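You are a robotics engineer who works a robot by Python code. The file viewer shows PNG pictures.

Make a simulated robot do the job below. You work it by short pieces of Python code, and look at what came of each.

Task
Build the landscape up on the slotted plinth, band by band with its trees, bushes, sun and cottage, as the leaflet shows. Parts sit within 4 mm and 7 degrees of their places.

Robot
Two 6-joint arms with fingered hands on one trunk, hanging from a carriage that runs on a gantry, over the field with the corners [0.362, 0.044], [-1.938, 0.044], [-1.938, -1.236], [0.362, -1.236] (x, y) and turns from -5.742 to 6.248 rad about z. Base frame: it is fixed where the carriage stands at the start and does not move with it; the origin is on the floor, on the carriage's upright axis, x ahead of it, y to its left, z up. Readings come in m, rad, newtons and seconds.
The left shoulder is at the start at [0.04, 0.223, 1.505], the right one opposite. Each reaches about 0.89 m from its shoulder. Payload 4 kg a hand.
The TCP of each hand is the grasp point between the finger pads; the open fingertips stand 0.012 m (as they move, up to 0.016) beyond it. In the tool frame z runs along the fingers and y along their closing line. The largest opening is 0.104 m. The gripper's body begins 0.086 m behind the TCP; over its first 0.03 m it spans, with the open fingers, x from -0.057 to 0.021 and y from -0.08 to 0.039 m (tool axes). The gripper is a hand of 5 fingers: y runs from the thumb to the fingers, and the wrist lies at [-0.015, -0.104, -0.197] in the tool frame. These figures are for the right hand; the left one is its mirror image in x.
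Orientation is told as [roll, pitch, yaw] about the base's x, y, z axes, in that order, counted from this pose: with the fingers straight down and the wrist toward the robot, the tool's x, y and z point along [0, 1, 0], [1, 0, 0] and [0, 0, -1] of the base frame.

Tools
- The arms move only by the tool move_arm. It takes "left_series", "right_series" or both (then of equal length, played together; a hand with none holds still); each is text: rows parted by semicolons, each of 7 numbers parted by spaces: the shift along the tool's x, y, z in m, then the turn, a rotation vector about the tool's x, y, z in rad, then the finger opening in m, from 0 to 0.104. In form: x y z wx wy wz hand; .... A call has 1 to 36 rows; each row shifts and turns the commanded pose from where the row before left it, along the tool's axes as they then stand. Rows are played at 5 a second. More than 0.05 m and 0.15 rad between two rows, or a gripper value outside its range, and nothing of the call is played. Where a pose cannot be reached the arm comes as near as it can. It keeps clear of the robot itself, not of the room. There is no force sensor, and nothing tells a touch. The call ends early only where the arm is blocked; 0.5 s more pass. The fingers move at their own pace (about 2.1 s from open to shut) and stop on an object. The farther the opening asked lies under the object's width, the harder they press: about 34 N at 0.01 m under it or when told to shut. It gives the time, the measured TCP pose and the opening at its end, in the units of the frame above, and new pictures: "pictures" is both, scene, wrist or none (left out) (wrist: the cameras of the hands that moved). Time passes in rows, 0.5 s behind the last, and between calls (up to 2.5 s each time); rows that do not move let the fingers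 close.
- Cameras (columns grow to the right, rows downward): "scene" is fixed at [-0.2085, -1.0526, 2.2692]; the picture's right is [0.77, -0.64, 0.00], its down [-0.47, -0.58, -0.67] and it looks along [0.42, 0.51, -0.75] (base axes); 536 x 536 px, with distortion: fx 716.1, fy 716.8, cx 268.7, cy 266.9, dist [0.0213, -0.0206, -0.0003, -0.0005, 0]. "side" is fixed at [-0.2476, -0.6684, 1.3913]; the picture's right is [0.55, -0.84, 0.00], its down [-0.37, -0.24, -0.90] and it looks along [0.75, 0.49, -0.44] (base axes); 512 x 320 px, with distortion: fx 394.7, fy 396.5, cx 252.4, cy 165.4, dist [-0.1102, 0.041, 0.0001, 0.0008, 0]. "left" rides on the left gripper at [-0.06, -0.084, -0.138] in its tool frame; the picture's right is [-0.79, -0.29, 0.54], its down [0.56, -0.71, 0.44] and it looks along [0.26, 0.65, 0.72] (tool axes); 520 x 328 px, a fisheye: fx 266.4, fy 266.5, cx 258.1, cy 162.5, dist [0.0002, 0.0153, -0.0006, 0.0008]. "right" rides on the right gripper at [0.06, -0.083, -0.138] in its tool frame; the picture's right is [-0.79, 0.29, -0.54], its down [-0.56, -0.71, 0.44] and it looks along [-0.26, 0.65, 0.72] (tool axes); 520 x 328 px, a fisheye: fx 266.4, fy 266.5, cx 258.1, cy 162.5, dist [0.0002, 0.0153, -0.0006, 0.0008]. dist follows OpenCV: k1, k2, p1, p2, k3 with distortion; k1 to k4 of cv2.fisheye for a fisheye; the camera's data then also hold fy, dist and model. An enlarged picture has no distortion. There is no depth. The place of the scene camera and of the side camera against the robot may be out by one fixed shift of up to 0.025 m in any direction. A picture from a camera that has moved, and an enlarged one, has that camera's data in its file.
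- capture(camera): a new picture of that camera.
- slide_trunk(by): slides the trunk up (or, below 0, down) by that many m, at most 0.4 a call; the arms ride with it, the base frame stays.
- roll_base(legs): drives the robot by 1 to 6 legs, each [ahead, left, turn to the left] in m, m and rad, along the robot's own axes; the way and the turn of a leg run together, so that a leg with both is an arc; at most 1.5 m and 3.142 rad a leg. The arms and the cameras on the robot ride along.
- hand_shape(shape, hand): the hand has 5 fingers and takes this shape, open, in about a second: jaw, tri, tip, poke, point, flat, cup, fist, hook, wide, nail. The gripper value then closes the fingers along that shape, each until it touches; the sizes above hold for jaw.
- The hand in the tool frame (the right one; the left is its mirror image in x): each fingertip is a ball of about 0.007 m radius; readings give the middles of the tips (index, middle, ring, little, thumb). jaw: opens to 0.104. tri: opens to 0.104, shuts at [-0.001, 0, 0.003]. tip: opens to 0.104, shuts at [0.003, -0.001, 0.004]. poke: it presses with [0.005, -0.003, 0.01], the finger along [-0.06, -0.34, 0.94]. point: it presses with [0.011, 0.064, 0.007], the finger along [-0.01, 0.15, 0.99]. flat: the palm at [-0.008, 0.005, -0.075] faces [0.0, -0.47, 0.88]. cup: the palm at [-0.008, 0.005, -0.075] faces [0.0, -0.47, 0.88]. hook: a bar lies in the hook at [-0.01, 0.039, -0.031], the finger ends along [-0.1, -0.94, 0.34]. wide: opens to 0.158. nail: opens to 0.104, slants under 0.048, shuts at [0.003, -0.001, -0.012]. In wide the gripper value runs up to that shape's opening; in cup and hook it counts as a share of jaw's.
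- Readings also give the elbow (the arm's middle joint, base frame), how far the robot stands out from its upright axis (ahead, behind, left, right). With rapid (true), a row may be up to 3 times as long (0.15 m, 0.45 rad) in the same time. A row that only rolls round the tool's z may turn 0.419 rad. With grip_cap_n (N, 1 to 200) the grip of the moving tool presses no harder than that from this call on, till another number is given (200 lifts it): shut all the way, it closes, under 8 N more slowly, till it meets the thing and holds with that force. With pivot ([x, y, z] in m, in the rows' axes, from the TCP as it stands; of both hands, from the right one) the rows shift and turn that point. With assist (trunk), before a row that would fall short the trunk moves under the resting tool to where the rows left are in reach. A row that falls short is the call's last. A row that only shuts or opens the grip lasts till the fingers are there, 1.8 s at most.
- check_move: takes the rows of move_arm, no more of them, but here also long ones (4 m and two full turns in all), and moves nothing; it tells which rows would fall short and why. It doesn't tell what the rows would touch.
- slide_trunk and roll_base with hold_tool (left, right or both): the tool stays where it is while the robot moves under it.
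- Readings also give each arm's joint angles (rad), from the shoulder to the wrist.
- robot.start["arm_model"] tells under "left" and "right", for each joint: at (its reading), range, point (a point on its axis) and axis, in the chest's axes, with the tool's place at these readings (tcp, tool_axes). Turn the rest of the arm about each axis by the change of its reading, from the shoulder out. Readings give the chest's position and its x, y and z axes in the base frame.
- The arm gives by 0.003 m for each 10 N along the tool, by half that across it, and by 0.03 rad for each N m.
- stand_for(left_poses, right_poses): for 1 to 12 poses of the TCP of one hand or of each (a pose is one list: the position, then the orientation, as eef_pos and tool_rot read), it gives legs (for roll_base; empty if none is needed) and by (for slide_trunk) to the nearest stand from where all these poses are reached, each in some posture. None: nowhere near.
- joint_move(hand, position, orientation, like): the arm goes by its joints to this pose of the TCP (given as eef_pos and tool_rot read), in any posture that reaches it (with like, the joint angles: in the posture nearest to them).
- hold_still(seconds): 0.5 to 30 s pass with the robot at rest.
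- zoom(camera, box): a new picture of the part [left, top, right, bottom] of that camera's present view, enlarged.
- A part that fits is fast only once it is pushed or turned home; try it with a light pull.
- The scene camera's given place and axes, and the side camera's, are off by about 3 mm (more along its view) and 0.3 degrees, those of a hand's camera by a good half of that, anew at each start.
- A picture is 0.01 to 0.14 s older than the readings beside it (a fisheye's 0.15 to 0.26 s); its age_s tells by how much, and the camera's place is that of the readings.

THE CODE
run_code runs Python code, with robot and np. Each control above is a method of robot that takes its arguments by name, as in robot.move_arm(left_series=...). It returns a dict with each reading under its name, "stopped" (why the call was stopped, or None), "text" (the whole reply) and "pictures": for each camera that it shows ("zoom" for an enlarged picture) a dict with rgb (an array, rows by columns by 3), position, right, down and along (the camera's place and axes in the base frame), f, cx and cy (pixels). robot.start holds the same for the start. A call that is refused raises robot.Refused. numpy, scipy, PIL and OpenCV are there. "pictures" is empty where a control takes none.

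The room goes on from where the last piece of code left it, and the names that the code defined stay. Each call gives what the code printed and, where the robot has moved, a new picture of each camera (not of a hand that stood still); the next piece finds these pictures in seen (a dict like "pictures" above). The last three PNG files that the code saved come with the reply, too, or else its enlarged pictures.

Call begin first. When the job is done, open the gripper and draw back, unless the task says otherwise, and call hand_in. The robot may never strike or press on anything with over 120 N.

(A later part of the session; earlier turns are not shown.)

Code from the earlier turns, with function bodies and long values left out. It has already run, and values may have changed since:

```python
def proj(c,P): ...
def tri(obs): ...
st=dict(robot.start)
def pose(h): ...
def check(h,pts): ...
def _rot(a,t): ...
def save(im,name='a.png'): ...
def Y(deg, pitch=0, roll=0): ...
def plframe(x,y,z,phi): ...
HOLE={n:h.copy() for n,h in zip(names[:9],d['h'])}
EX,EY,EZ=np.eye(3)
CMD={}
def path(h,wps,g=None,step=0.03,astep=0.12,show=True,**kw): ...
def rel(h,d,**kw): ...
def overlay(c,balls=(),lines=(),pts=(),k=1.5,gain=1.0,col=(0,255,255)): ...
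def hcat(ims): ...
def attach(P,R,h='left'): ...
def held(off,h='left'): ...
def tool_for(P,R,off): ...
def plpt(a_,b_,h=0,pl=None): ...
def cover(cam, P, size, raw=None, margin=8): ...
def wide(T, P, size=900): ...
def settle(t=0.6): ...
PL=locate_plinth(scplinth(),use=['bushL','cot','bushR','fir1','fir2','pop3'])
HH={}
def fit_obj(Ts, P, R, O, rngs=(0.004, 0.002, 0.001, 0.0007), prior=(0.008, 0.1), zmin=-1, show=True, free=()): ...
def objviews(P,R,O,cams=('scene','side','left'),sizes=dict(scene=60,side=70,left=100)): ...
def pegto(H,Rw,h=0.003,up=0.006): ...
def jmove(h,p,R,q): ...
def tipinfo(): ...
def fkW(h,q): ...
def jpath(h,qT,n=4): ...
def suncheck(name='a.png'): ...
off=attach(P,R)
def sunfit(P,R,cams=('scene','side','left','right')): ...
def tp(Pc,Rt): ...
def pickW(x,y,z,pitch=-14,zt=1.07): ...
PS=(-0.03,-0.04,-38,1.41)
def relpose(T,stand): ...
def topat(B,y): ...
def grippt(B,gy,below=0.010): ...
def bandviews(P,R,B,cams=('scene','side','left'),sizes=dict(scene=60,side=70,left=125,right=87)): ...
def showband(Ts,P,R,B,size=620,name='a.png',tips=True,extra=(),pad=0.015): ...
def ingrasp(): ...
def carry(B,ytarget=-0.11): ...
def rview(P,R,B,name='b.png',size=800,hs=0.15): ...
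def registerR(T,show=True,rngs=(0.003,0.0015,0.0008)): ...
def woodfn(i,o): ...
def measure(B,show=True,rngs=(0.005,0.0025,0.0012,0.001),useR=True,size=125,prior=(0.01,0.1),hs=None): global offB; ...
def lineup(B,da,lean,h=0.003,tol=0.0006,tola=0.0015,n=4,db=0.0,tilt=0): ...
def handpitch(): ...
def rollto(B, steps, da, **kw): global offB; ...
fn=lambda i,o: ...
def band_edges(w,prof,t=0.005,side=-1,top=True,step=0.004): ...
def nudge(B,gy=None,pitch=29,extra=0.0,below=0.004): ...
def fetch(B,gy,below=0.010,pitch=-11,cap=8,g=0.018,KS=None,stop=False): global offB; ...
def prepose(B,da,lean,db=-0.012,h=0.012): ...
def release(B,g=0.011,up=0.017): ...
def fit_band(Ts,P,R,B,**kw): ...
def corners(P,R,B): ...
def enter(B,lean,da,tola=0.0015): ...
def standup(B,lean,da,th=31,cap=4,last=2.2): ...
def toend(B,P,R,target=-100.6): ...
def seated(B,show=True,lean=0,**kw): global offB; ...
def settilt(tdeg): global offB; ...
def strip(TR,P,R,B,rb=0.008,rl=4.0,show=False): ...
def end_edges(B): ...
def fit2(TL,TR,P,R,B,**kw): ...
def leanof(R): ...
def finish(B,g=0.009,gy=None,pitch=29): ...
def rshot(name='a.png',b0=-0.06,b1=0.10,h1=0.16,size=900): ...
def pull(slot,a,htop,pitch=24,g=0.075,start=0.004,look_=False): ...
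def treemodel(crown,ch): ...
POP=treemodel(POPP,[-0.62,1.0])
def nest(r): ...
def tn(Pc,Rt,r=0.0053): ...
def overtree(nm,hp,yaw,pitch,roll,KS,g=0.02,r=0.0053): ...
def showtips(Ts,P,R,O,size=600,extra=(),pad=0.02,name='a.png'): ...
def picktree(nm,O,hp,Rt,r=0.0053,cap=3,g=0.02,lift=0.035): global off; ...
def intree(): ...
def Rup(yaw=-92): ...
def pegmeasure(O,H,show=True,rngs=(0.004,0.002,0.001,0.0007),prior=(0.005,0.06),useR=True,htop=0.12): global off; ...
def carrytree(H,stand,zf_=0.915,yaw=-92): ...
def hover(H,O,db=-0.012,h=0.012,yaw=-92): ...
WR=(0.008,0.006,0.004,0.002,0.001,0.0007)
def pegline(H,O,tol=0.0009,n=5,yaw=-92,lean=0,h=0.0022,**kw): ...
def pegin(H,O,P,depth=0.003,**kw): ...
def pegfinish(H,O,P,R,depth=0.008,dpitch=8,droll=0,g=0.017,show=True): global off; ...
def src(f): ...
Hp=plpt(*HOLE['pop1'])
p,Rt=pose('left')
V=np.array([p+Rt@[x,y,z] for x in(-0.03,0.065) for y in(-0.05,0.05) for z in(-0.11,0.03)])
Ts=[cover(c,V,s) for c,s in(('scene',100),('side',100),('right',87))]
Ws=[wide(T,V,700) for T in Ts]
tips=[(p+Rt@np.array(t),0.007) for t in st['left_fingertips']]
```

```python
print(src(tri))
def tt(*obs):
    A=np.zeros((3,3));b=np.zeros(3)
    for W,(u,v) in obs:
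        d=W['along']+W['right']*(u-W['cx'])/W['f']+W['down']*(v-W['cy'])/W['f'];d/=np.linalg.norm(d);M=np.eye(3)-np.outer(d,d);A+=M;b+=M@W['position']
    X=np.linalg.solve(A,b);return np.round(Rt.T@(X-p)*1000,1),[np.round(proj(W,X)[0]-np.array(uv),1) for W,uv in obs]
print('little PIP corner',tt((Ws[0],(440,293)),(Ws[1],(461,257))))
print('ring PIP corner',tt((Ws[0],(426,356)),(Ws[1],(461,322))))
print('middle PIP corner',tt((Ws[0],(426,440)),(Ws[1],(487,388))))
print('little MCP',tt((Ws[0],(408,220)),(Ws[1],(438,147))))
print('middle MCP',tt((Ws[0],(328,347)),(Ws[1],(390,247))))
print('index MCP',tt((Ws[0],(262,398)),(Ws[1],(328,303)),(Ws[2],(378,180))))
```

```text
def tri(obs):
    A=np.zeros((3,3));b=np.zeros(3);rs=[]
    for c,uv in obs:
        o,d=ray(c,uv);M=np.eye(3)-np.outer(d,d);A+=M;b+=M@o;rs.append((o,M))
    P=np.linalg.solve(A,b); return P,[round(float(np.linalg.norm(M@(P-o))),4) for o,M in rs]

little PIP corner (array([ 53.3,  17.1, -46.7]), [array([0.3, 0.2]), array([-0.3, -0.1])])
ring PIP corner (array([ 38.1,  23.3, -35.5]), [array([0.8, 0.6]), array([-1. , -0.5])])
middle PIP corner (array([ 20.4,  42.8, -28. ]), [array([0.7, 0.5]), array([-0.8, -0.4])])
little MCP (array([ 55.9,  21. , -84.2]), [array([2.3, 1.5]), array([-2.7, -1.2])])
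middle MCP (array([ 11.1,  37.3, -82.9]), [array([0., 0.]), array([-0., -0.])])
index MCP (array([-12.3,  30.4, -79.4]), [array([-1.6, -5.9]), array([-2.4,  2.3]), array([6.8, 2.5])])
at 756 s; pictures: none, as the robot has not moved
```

```python
HB=[((46,12,-48),9),((43,-10,-45),8),((30,17,-38),9),((27,-9,-38),8),((12,36,-33),9),((48,17,-84),10),((47,-30,-115),11),((30,27,-84),10),((11,30,-83),10),((-10,28,-80),10),((11,24,-10),8),((-8,22,-35),9)]
def wallgap(p,Rt):
    g=[]
    for c,r in HB:
        X=p+Rt@np.array(c)/1000;r=r/1000
        d1=np.hypot(max(0,0.6015-X[0]),max(0,0.940-X[2],X[2]-0.952))-r
        s=np.radians(12);d2=((0.6035-X[0])*np.cos(s)+(X[2]-0.953)*np.sin(s))-r if X[2]>0.953 else 1
        g.append(min(d1,d2))
    return np.round(min(g)*1000,1),int(np.argmin(g))
O_,A_,B_=plframe(*PL)
for yaw in(-105,-92,-80,-60):
  for lean,h in((0,0.003),(5,0.003),(0,-0.006)):
    row=[]
    for roll in(10,13,16,20,25,30):
        c=Hp+[0,0,h]+0.0885*(EZ*np.cos(np.radians(lean))+A_*np.sin(np.radians(lean)))
        R1=_rot(B_,0)@Y(yaw,-8,roll);row.append(wallgap(c-R1@nest(0.0053),R1))
    print(yaw,lean,h,row)
print(np.round(_rot(B_,np.radians(10))@EZ,3),np.round(_rot(A_,np.radians(10))@EZ,3))
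```

```text
-105 0 0.003 [(np.float64(-8.8), 1), (np.float64(-5.7), 1), (np.float64(-2.6), 1), (np.float64(1.5), 1), (np.float64(6.8), 1), (np.float64(12.2), 1)]
-105 5 0.003 [(np.float64(-1.3), 1), (np.float64(1.7), 1), (np.float64(4.8), 1), (np.float64(9.0), 1), (np.float64(14.3), 1), (np.float64(19.6), 1)]
-105 0 -0.006 [(np.float64(-10.7), 1), (np.float64(-7.6), 1), (np.float64(-4.5), 1), (np.float64(-0.3), 1), (np.float64(5.0), 1), (np.float64(10.3), 1)]
-92 0 0.003 [(np.float64(-7.1), 0), (np.float64(-3.7), 0), (np.float64(-0.2), 0), (np.float64(4.4), 0), (np.float64(10.3), 0), (np.float64(16.1), 1)]
-92 5 0.003 [(np.float64(0.4), 0), (np.float64(3.8), 0), (np.float64(7.3), 0), (np.float64(11.9), 0), (np.float64(17.8), 0), (np.float64(23.6), 1)]
-92 0 -0.006 [(np.float64(-8.9), 0), (np.float64(-5.5), 0), (np.float64(-2.1), 0), (np.float64(2.6), 0), (np.float64(8.4), 0), (np.float64(14.0), 1)]
-80 0 0.003 [(np.float64(-7.1), 0), (np.float64(-3.7), 0), (np.float64(-0.3), 0), (np.float64(4.4), 0), (np.float64(10.2), 0), (np.float64(16.1), 0)]
-80 5 0.003 [(np.float64(0.4), 0), (np.float64(3.8), 0), (np.float64(7.2), 0), (np.float64(11.8), 0), (np.float64(17.7), 0), (np.float64(23.6), 0)]
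-80 0 -0.006 [(np.float64(-9.0), 0), (np.float64(-5.6), 0), (np.float64(-2.1), 0), (np.float64(2.5), 0), (np.float64(8.4), 0), (np.float64(14.2), 0)]
-60 0 0.003 [(np.float64(-3.9), 0), (np.float64(-0.8), 0), (np.float64(2.3), 0), (np.float64(6.5), 0), (np.float64(11.8), 10), (np.float64(12.8), 10)]
-60 5 0.003 [(np.float64(3.5), 0), (np.float64(6.6), 0), (np.float64(9.8), 0), (np.float64(14.0), 0), (np.float64(19.1), 10), (np.float64(20.2), 10)]
-60 0 -0.006 [(np.float64(-5.8), 0), (np.float64(-2.7), 0), (np.float64(0.4), 0), (np.float64(4.6), 0), (np.float64(9.9), 0), (np.float64(14.2), 2)]
[-0.174  0.006  0.985] [0.006 0.174 0.985]
at 756 s; pictures: none, as the robot has not moved
```

```python
P,R=held(off);Ts=objviews(P,R,POP);P,R=fit_obj(Ts,P,R,POP,rngs=(0.008,0.005,0.003,0.002,0.001,0.0007));off=attach(P,R);print(intree())
def Rlean(near=0,front=0,yaw=-92):
    O_,A_,B_=plframe(*PL);return _rot(A_,np.radians(front))@_rot(B_,np.radians(near))@Rup(yaw)
def needlean(H,gap=5,yaw=-92,h=0.0):
    for n_ in np.arange(0,12,0.5):
        t=tool_for(H+[0,0,h],Rlean(n_,0,yaw),off)
        if wallgap(*t)[0]>=gap: break
    return n_
nl=needlean(Hp,6);print('lean',nl)
Rw=Rlean(nl+1)
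t0=tool_for(Hp+A_*0.04-B_*0.03+[0,0,0.04],Rw,off);t1=tool_for(Hp+A_*0.012-B_*0.012+[0,0,0.012],Rw,off);print(wallgap(*t0),wallgap(*t1))
path('left',[(t0[0],t0[1],None,0.015),(t1[0],t1[1],None,0.008)],astep=0.05,show=False);settle(0.5)
P,R=pegmeasure(POP,Hp,rngs=WR,prior=(0.008,0.1));print(wallgap(*pose('left')))
```

```text
fit d [ 2.7 -2.  -4.5] +- [0.1 0.1 0.2] rot [1.8 1.3 3.1] n [52, 68, 58] inl 166 med 0.14 camshift []
pinch in tree mm [-2.  -0.3 91.7] axis in tool [14.9  5.9]
lean 2.0
(np.float64(55.3), 0) (np.float64(22.7), 0)
fit d [-2.5 -0.1 -0.5] +- [0.2 0.1 0.2] rot [-0.2  0.9 -1.5] n [50, 56] inl 97 med 0.09 camshift []
  foot-hole mm [ 14.5 -11.8  11.5] lean (near, back) deg [ 2.1 -0.2] pinch in tree mm [-0.9 -0.  92.1] axis in tool [15.8  5.7]
(np.float64(21.7), 0)
at 759 s; pictures: scene, left, side, a.png
```

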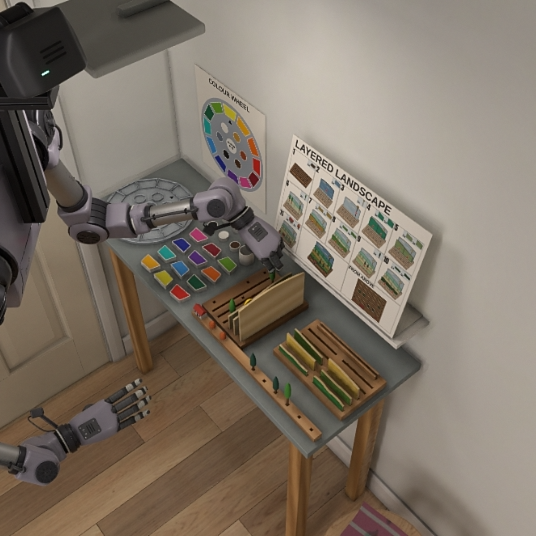

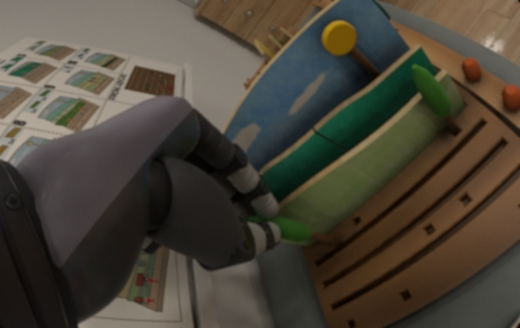

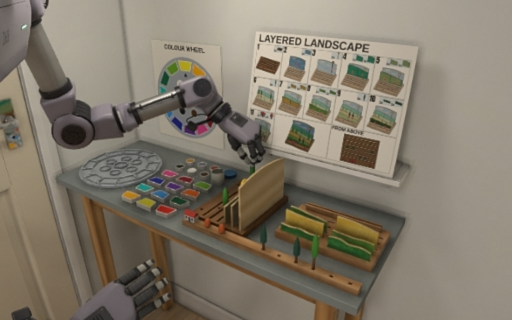

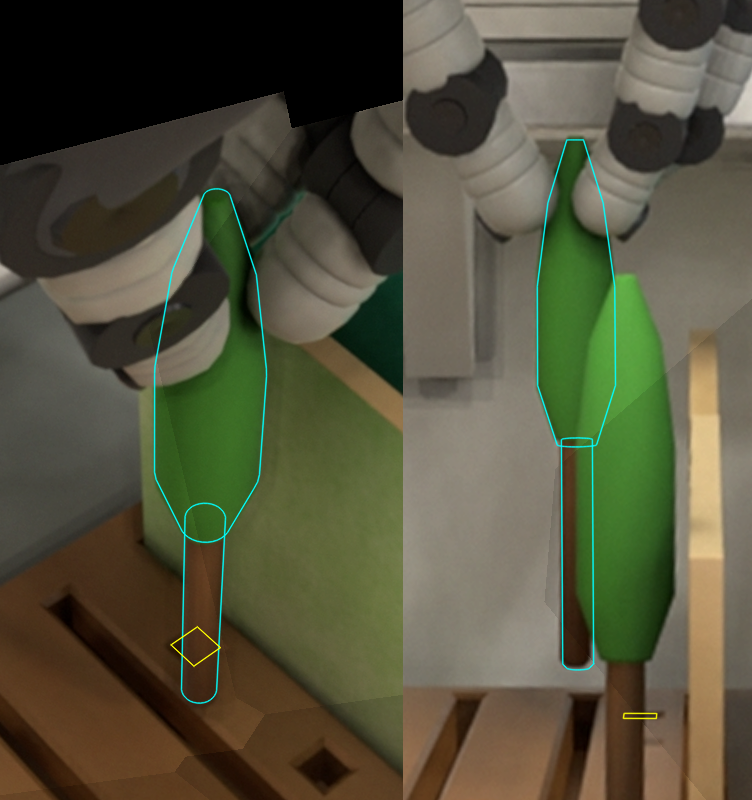

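```python
print(st['left_opening'],st['right_joints'] if 'right_joints' in st else [k for k in st])
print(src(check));print(CMD['right'][0])
for d in([0,0.03,0],[0,0.06,0],[0,0.09,0]):
    print(d,check('right',CMD['right'][0]+d,CMD['right'][1]))
```

```text
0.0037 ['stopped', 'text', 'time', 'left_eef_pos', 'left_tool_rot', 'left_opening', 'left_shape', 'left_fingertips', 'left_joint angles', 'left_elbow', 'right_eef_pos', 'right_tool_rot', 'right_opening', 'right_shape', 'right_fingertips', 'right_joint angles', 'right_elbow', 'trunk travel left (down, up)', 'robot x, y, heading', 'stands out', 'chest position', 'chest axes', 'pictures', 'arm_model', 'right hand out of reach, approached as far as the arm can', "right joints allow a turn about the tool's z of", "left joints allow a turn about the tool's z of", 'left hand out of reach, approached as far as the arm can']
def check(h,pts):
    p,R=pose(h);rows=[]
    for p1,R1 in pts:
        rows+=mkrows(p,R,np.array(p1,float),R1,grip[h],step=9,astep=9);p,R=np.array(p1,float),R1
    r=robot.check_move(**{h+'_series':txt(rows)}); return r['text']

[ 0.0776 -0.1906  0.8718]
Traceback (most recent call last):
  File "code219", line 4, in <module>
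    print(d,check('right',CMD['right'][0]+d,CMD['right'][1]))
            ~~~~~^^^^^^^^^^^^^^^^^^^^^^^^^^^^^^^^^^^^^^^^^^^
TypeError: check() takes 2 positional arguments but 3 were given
at 759 s; pictures: none, as the robot has not moved
```

```python
for d in([0,0.03,0],[0,0.06,0],[0,0.09,0],[0,0.12,0]):
    print(d,check('right',[(CMD['right'][0]+d,CMD['right'][1])])[:400])
print(st['right_joint angles'],st['right_elbow'],st['left_elbow'])
print([j['range'] for j in robot.start['arm_model']['right']['joints']] if 'joints' in robot.start['arm_model']['right'] else robot.start['arm_model']['right'])
```

```text
[0, 0.03, 0] every row is in reach
right fingertips at the last pose, as now bent (base frame): [[0.114, -0.181, 0.913], [0.115, -0.198, 0.9], [0.111, -0.215, 0.888], [0.093, -0.238, 0.879], [0.044, -0.129, 0.833]]
[0, 0.06, 0] every row is in reach
right fingertips at the last pose, as now bent (base frame): [[0.114, -0.151, 0.913], [0.115, -0.168, 0.9], [0.111, -0.185, 0.888], [0.093, -0.208, 0.879], [0.045, -0.099, 0.833]]
[0, 0.09, 0] every row is in reach
right fingertips at the last pose, as now bent (base frame): [[0.114, -0.121, 0.913], [0.115, -0.138, 0.9], [0.111, -0.155, 0.889], [0.093, -0.178, 0.879], [0.044, -0.069, 0.833]]
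[0, 0.12, 0] every row is in reach
right fingertips at the last pose, as now bent (base frame): [[0.114, -0.091, 0.913], [0.115, -0.108, 0.9], [0.111, -0.125, 0.889], [0.093, -0.148, 0.879], [0.044, -0.039, 0.833]]
[-0.75, 0.082, 0.0, 1.656, 2.36, -0.878, -1.826] [-0.3214, -0.1268, 1.1421] [0.2285, 0.1322, 1.0779]
{'at': [-0.73653, 1.29486, 0.0, 2.07659, 0.33336, -0.58346, 1.0088], 'range': [[-1.15192, 2.96706], [-0.40143, 2.56563], [0.0, 0.0], [0.03491, 2.51327], [-2.86234, 2.86234], [-2.00713, 2.00713], [-3.00197, 3.00197]], 'point': [[0.04, -0.1523, 0.0], [0.04, -0.223, 0.0], [0.0211, -0.3223, -0.0208], [-0.0006, -0.5541, -0.0898], [0.0783, -0.5335, -0.1534], [0.2753, -0.4689, -0.2244], [0.3084, -0.4689, -0.2683]], 'axis': [[0.0, -1.0, 0.0], [-0.7408, 0.0, 0.6717], [0.0, 0.0, 0.0], [0.6463, -0.2725, 0.7127], [0.7367, 0.4662, -0.4898], [0.6758, -0.533, 0.5092], [0.6018, 0.0001, -0.7987]], 'slides': [False, False, False, False, False, False, False], 'tcp': [0.3797, -0.4539, -0.4217], 'tool_axes': [[0.0, 1.0, 0.0001], [1.0, 0.0, 0.0], [0.0, 0.0001, -1.0]]}
at 759 s; pictures: scene, side
```

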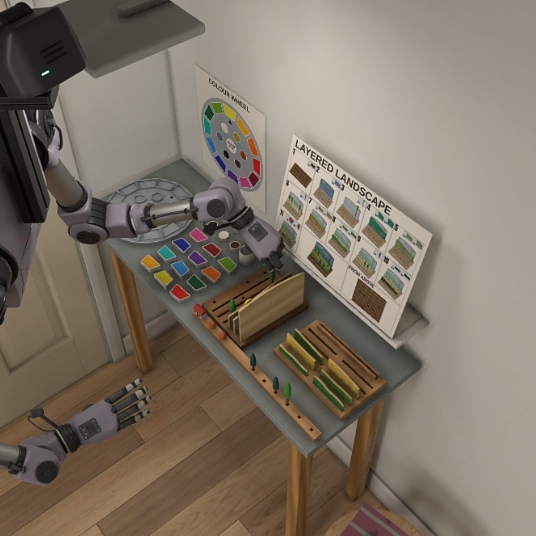

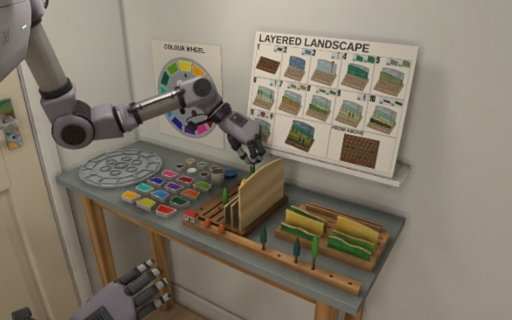

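```python
rel('right',[0,0.055,0],show=False)
def pegline2(H,O,tol=0.0009,n=5,yaw=-92,near=0,front=0,h=0.0022,gap=None,**kw):
    for i in range(n):
        nl=near if gap is None else max(near,needlean(H,gap,yaw))
        Rw=Rlean(nl,front,yaw)
        if i>0 and ang<2.5:
            d=H+[0,0,h]-P;p=CMD['left'][0];assert wallgap(p+d,CMD['left'][1])[0]>2
            path('left',[(p+[d[0],d[1],d[2]+0.003],None,None,0.004),(p+d,None,None,0.003)],show=False);settle(0.5)
        else: pegto(H,Rw,h=h,up=0.003)
        P,R=pegmeasure(O,H,rngs=WR,prior=(0.008,0.1),**kw);e=np.linalg.norm((P-H)[:2]);ang=np.degrees(np.arccos(min(1,R[:,2]@Rw[:,2])));print('   gap',wallgap(*pose('left')),'open',st['left_opening'])
        if e<tol and ang<3.0: break
    return P,R,e
P,R,e=pegline2(Hp,POP,near=2,gap=6,n=3);print(e)
```

```text
fit d [-1.   0.4  0.6] +- [0.2 0.1 0.2] rot [ 0.3  0.5 -0.8] n [59, 78] inl 113 med 0.14 camshift []
  foot-hole mm [ 1.  -0.4  2.8] lean (near, back) deg [1.5 0.3] pinch in tree mm [-0.8  0.2 91.5] axis in tool [16.3  6. ]
   gap (np.float64(6.8), 0) open 0.0037
fit d [0.8 0.6 1. ] +- [0.2 0.1 0.2] rot [ 0.1 -0.4 -4.5] n [58, 79] inl 112 med 0.13 camshift []
  foot-hole mm [-0.8 -0.6  3.2] lean (near, back) deg [1.9 0.3] pinch in tree mm [-0.6 -0.5 90.5] axis in tool [15.9  6. ]
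   gap (np.float64(5.6), 0) open 0.0037
fit d [-0.7 -0.8 -1.2] +- [0.3 0.1 0.3] rot [-0.1  0.1 -4. ] n [57, 60] inl 104 med 0.11 camshift []
  foot-hole mm [0.7 0.8 1. ] lean (near, back) deg [1.9 0.1] pinch in tree mm [-0.3  0.2 91.7] axis in tool [15.9  5.7]
   gap (np.float64(6.8), 0) open 0.0037
0.0010830470431402116
at 765 s; pictures: scene, right, left, side, a.png
```

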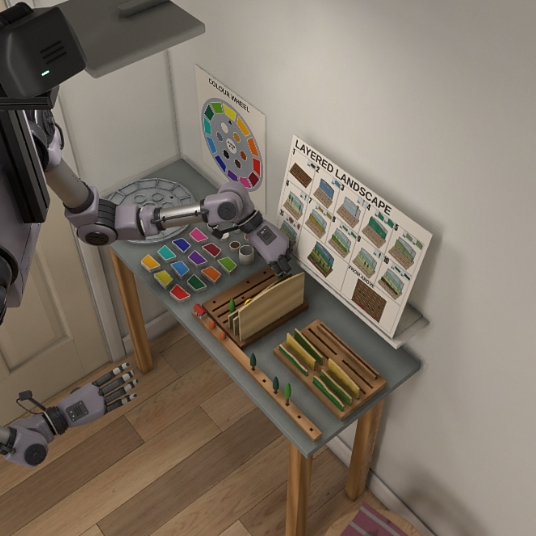

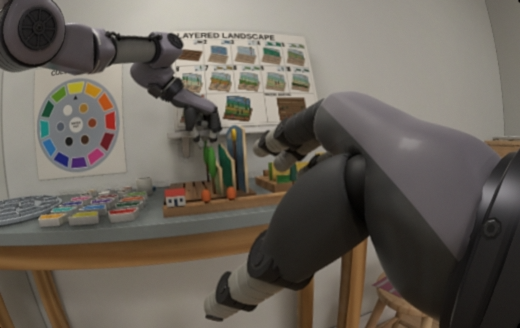

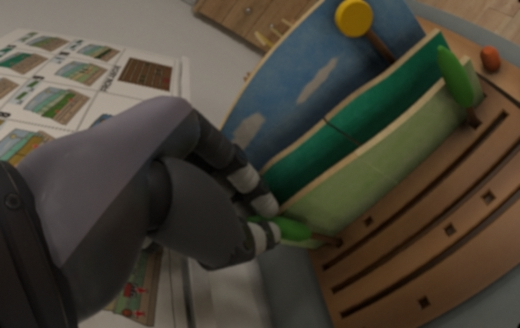

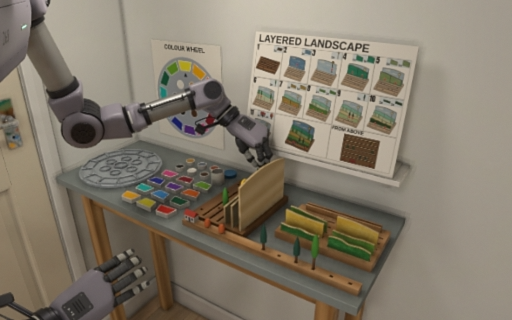

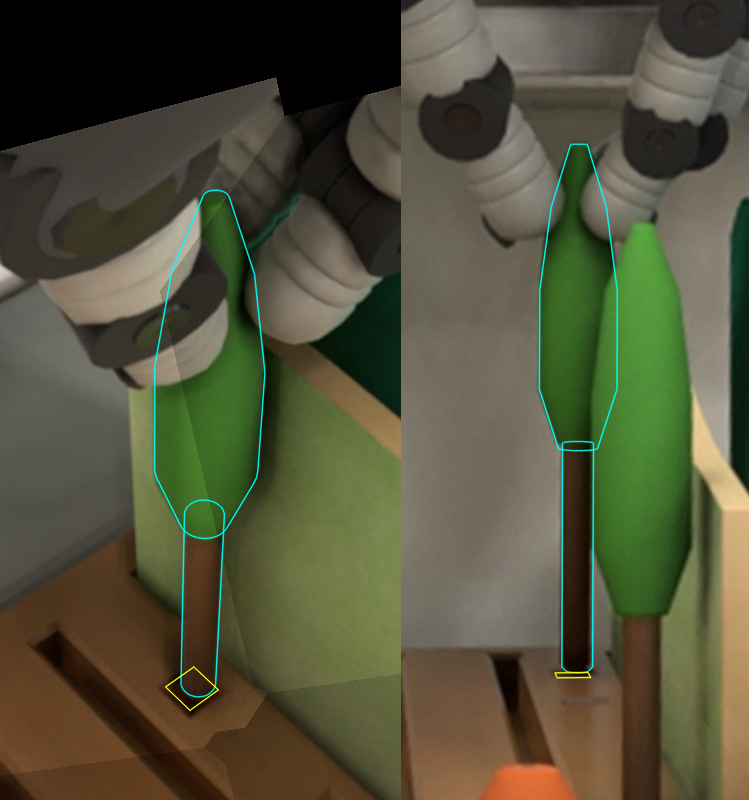

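```python
P,R=pegin(Hp,POP,P,0.003);print(wallgap(*pose('left')),st['left_opening'])
```

```text
fit d [0.5 0.1 0.2] +- [0.3 0.2 0.2] rot [ 0.2 -0.4 -4.9] n [52, 70] inl 101 med 0.11 camshift []
  foot-hole mm [-0.1  0.3 -2.8] lean (near, back) deg [2.2 0.1] pinch in tree mm [-0.1  0.1 91.5] axis in tool [15.6  5.7]
(np.float64(5.7), 0) 0.0037
at 766 s; pictures: scene, left, side, a.png
```

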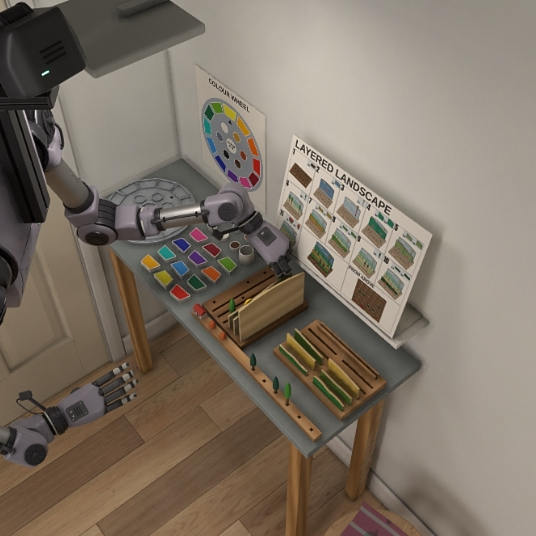

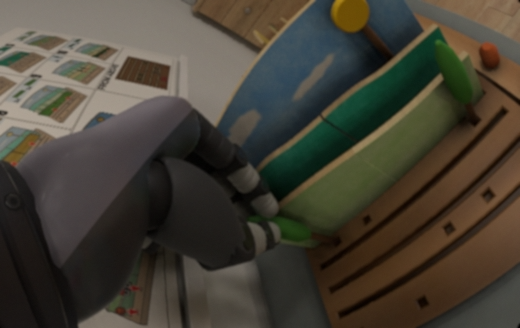

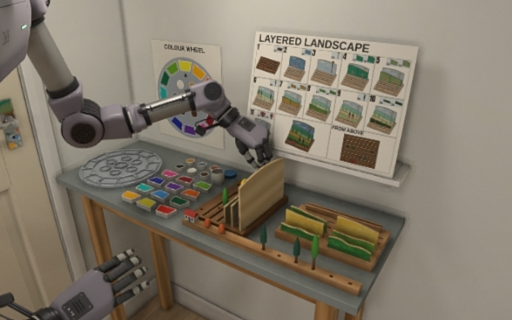

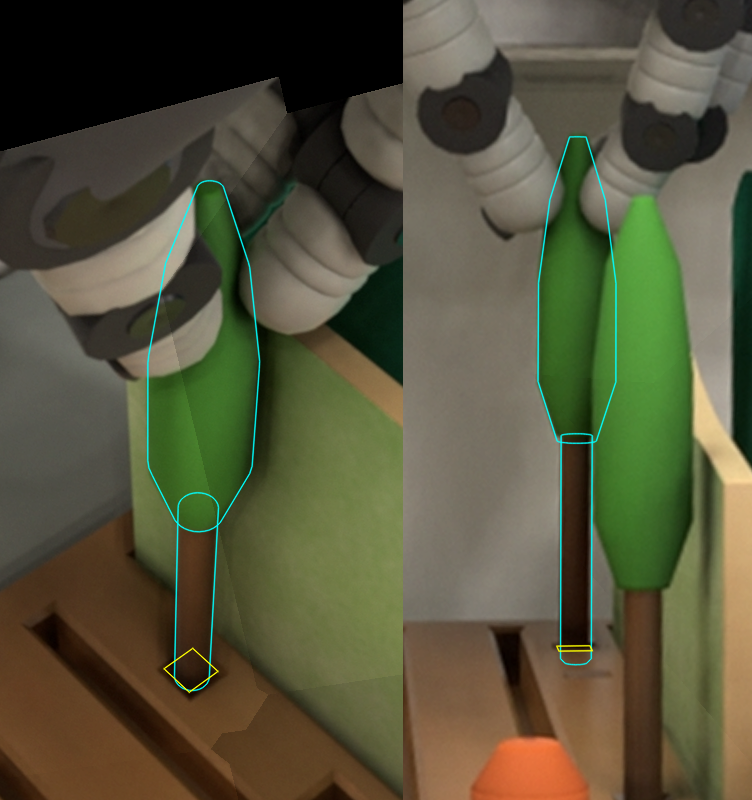

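```python
P,R=pegfinish(Hp,POP,P,R,depth=0.007,dpitch=8,droll=4,g=0.015);print(wallgap(*pose('left')))
```

```text
fit d [ 1.1 -1.   0.1] +- [0.3 0.2 0.3] rot [-0.1 -0.3 -0.7] n [59, 48] inl 98 med 0.12 camshift []
  foot-hole mm [-1.2  1.  -6.9] lean (near, back) deg [ 0.3 -0.1] pinch in tree mm [-1.7 -0.6 91.2] axis in tool [21.1 13.5]
fit d [ 0.4 -0.3  0.8] +- [0.3 0.2 0.3] rot [-0.3 -0.7 -0.5] n [61, 71] inl 107 med 0.15 camshift []
  foot-hole mm [ -0.4   0.3 -11.2] lean (near, back) deg [ 0.7 -0.3] pinch in tree mm [  0.9  18.8 145.2] axis in tool [20.8 13.3]
(np.float64(15.8), 1)
at 772 s; pictures: scene, left, side, a.png, b.png
```

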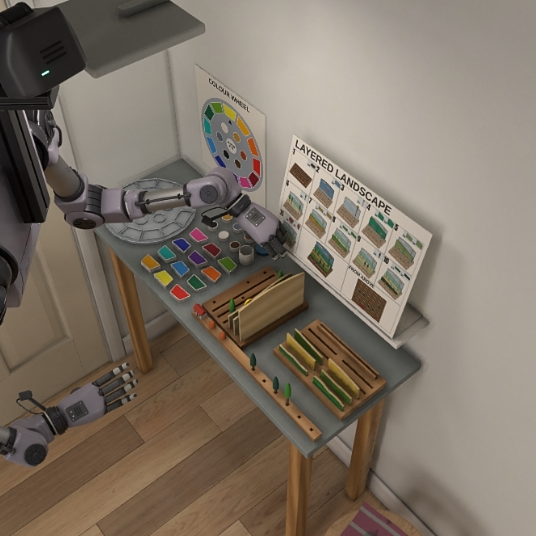

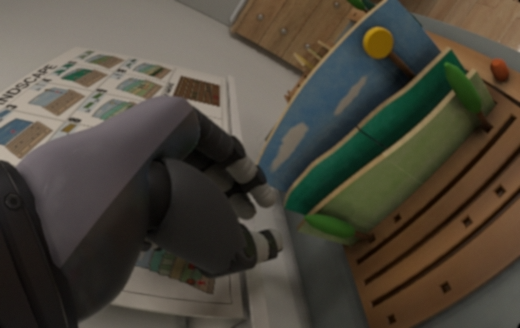

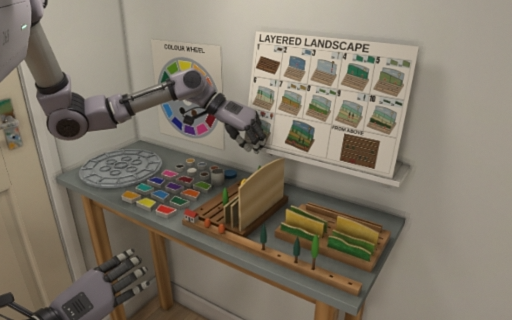

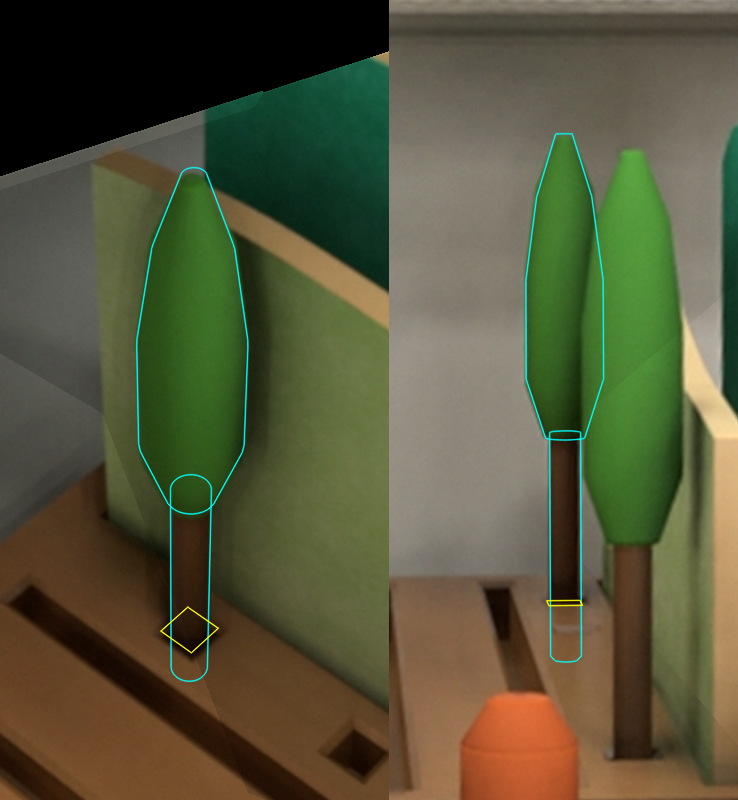

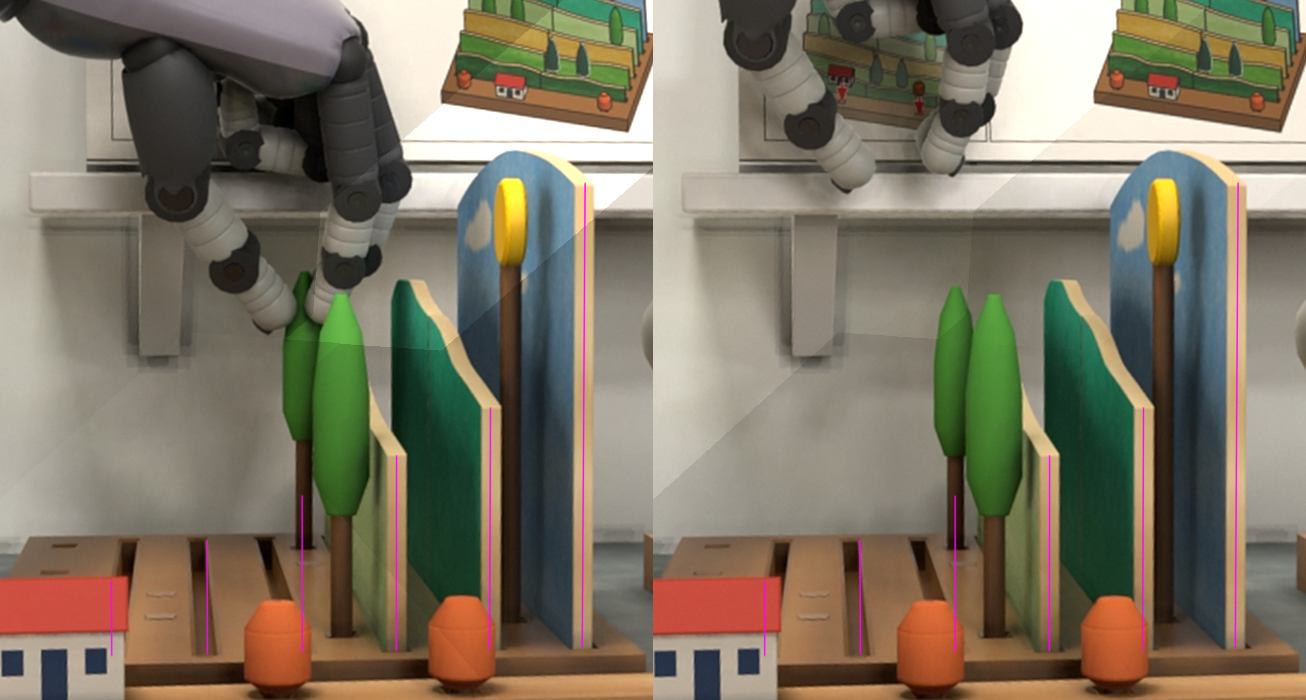

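```python
rel('left',[-0.03,0.01,0.015],show=False)
Rt=overtree('popB',0.0775,-65,-9,18,(-0.282,-0.283,-38),g=0.018)
P,R=HH['popB']-[0,0,0.012],np.eye(3);Ts=objviews(P,R,POP);P,R=fit_obj(Ts,P,R,POP,zmin=0.818,rngs=(0.004,0.002,0.001));showtips(Ts,P,R,POP,size=600,pad=0.03);print(np.round(pose('left')[0]-CMD['left'][0],4))
```

```text
base [ -0.28   -0.039 -38.128   1.412] left [0.2193, -0.1227, 1.0028] [0.178, -0.173, -1.608]
base [ -0.285  -0.286 -37.957   1.413] left [0.2159, -0.3695, 1.0033] [0.176, -0.173, -1.604]
fit d [ 0.4  0.2 -1. ] +- [0.3 0.1 0.3] rot [-0.1 -0.1 -3.4] n [44, 68, 57] inl 130 med 0.27 camshift []
[ 0.0001 -0.0004 -0.0011]
at 782 s; pictures: scene, right, left, side, a.png
```

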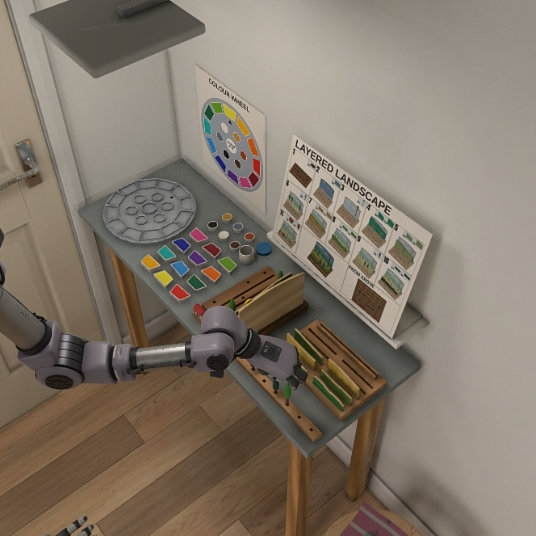

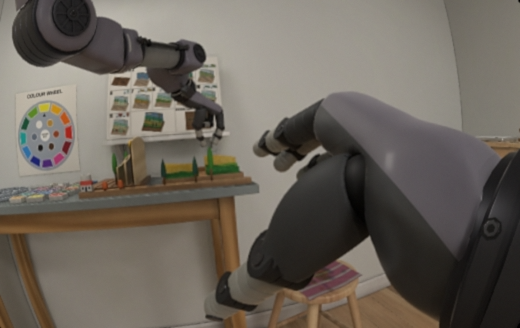

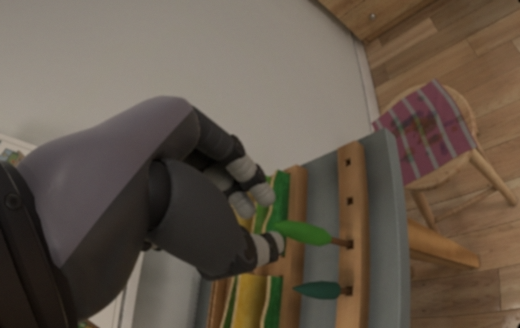

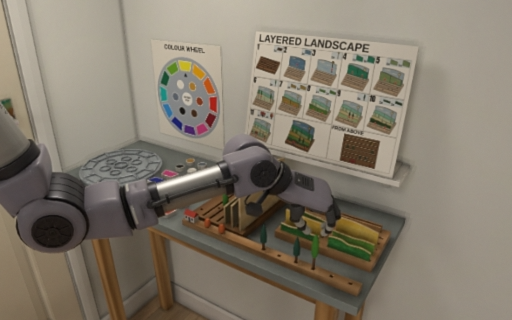

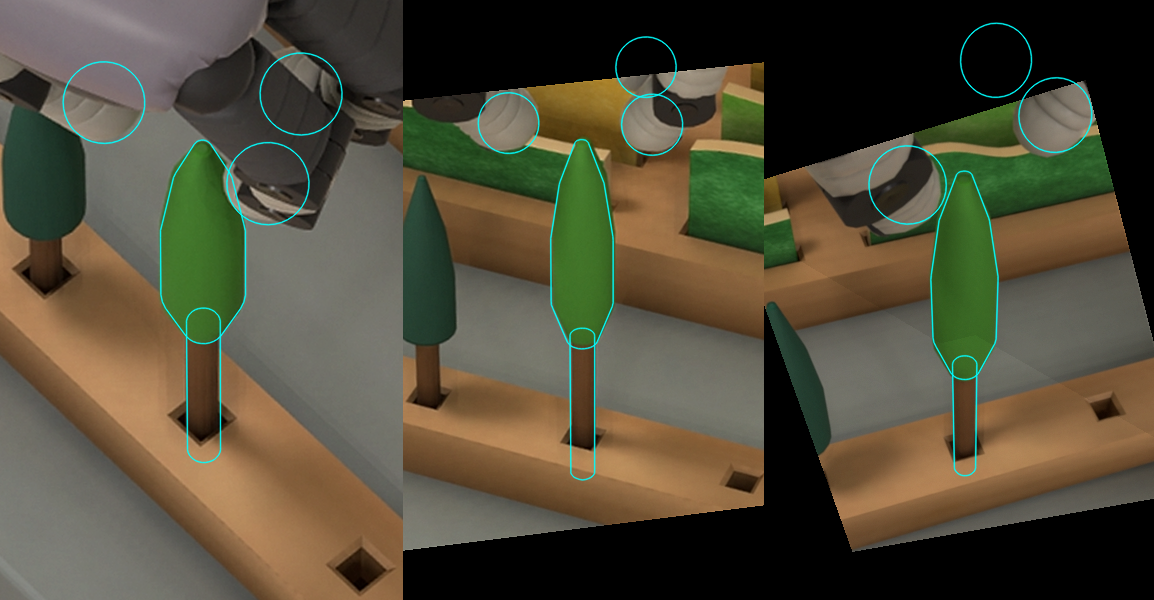

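```python
P,R=picktree('popB',POP,0.0775,Rt,cap=5,g=0.018)
assert st['left_opening']>0.002
Hp=plpt(*HOLE['pop2']);carrytree(Hp,PS);print(st['left_opening'])
P,R=held(off);Ts=objviews(P,R,POP);P,R=fit_obj(Ts,P,R,POP,rngs=(0.012,0.008,0.005,0.003,0.002,0.001,0.0007));off=attach(P,R);print(intree());showtips(Ts,P,R,POP,size=600,name='b.png')
```

```text
err [0.6 0.2 0.9]
0.0035 [[-0.0059, 0.0068, 0.0044], [0.011, 0.0083, 0.0032], [-0.0001, -0.0115, 0.0033]]
fit d [ 2.1  0.3 -0.7] +- [0.2 0.2 0.3] rot [-0.8 -1.4 -1.4] n [42, 65, 62] inl 155 med 0.14 camshift [[-0.1, 0.8, 0.5]]
pinch in tree mm [ 0.8  0.1 90.8] axis in tool [17.   7.7] [[-0.0059, 0.0068, 0.0044], [0.011, 0.0083, 0.0032], [-0.0001, -0.0115, 0.0033]]
base [ -0.283   0.009 -37.949   1.412] left [0.3598, -0.1156, 1.0087] [0.296, -0.131, -1.607]
base [ -0.032  -0.04  -37.953   1.413] left [0.462, -0.1089, 0.9776] [0.297, -0.132, -1.607]
0.002
fit d [ 3.8 -2.5 -2.2] +- [0.1 0.1 0.3] rot [-1.1 -0.5  1.1] n [51, 67, 58] inl 152 med 0.16 camshift []
pinch in tree mm [-2.2 -0.8 93.1] axis in tool [16.5  6.6]
at 800 s; pictures: scene, right, left, side, a.png, b.png
```

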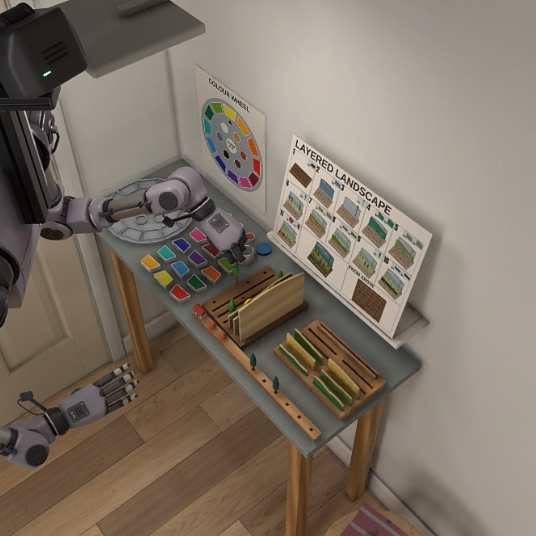

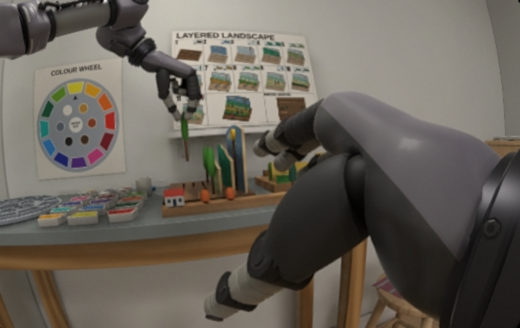

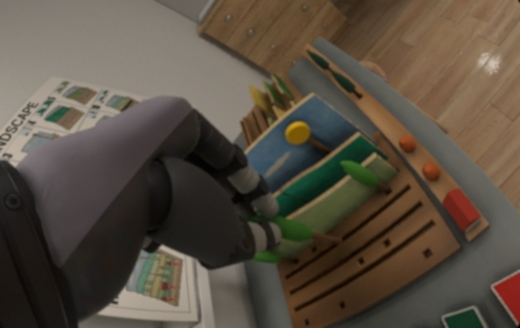

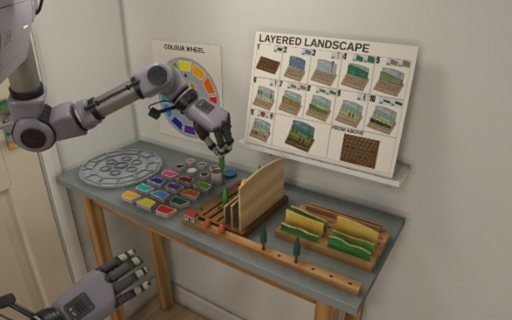

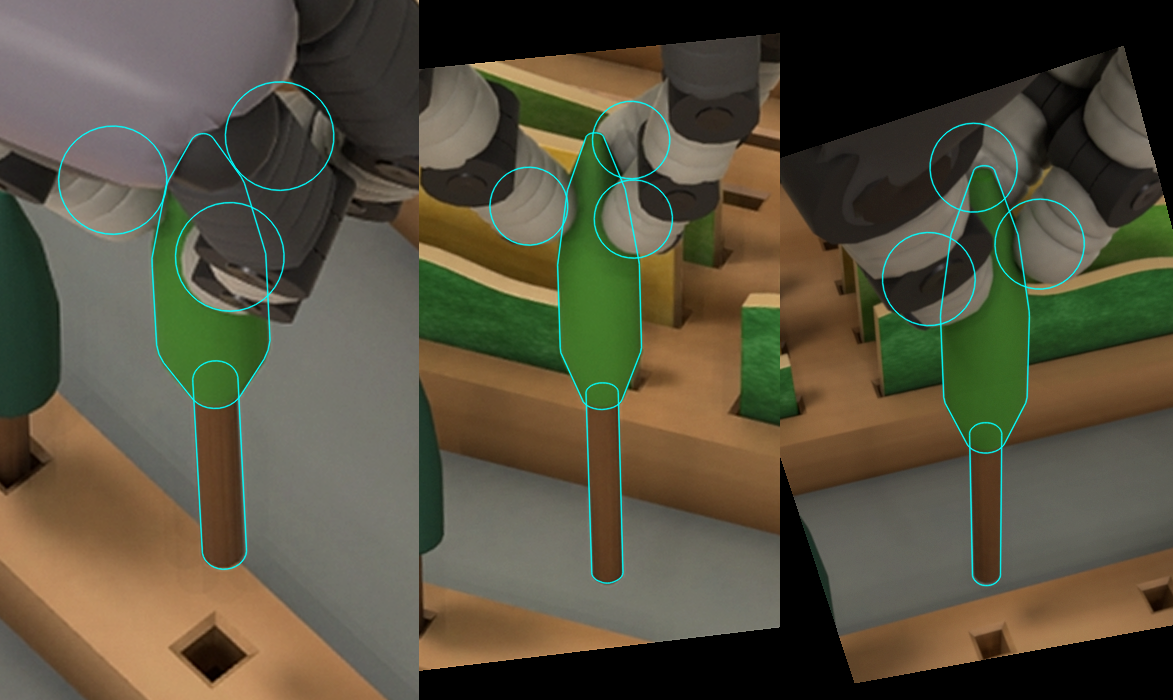

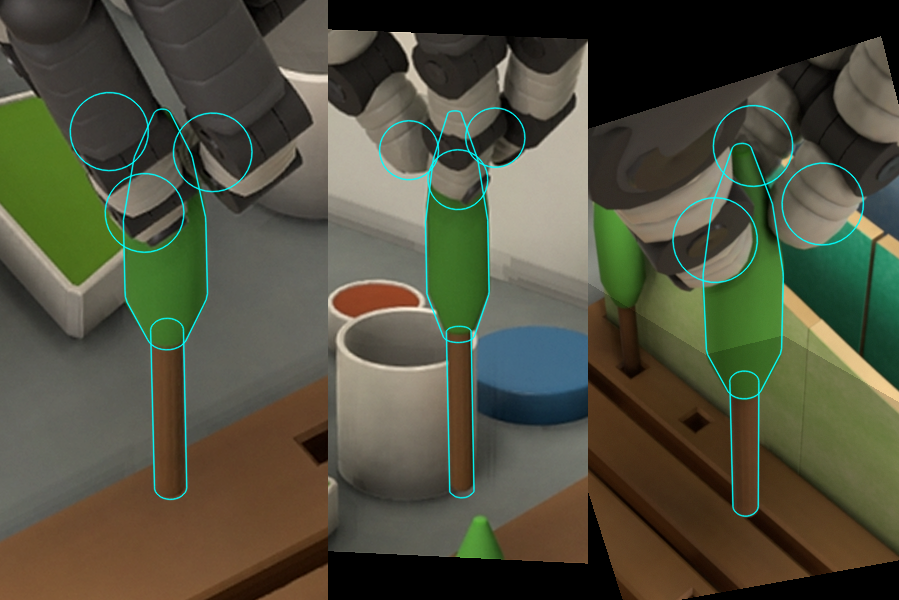

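```python
rel('right',[0,0.025,0],show=False)
P,R=hover(Hp,POP);print(st['left_opening'])
P,R,e=pegline2(Hp,POP,n=3);print(e)
```

```text
fit d [0.3 1.4 1. ] +- [0.2 0.1 0.2] rot [ 1.1 -0.1 -0.3] n [55, 77] inl 104 med 0.13 camshift []
  foot-hole mm [ -0.2 -13.4  13. ] lean (near, back) deg [0.1 1.1] pinch in tree mm [-2.4 -0.5 92.1] axis in tool [16.4  7.6]
0.0029
fit d [-1.8  0.5  1.3] +- [0.2 0.1 0.2] rot [ 0.2  0.1 -1.8] n [61, 86] inl 138 med 0.1 camshift []
  foot-hole mm [ 1.8 -0.4  3.5] lean (near, back) deg [-0.1  0.2] pinch in tree mm [-0.9  0.1 90.9] axis in tool [16.5  7.9]
   gap (np.float64(35.4), 0) open 0.0029
fit d [-1.   3.3  0.2] +- [0.3 0.2 0.3] rot [2.3 1.2 3.4] n [58, 44] inl 73 med 0.22 camshift []
  foot-hole mm [ 1.1 -3.3  2.4] lean (near, back) deg [-1.5  2.4] pinch in tree mm [-2.  -0.  90.7] axis in tool [17.8 10.1]
   gap (np.float64(33.3), 0) open 0.0049
fit d [-0.9  3.6 -2. ] +- [0.4 0.2 0.3] rot [ 1.3 -0.  -1.2] n [48, 43] inl 68 med 0.22 camshift []
  foot-hole mm [ 1.  -3.5  0.2] lean (near, back) deg [0.  1.3] pinch in tree mm [-0.4 -0.9 92.7] axis in tool [17.7 11.4]
   gap (np.float64(35.1), 1) open 0.0022
0.0036614374917520245
at 809 s; pictures: scene, right, left, side, a.png
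```

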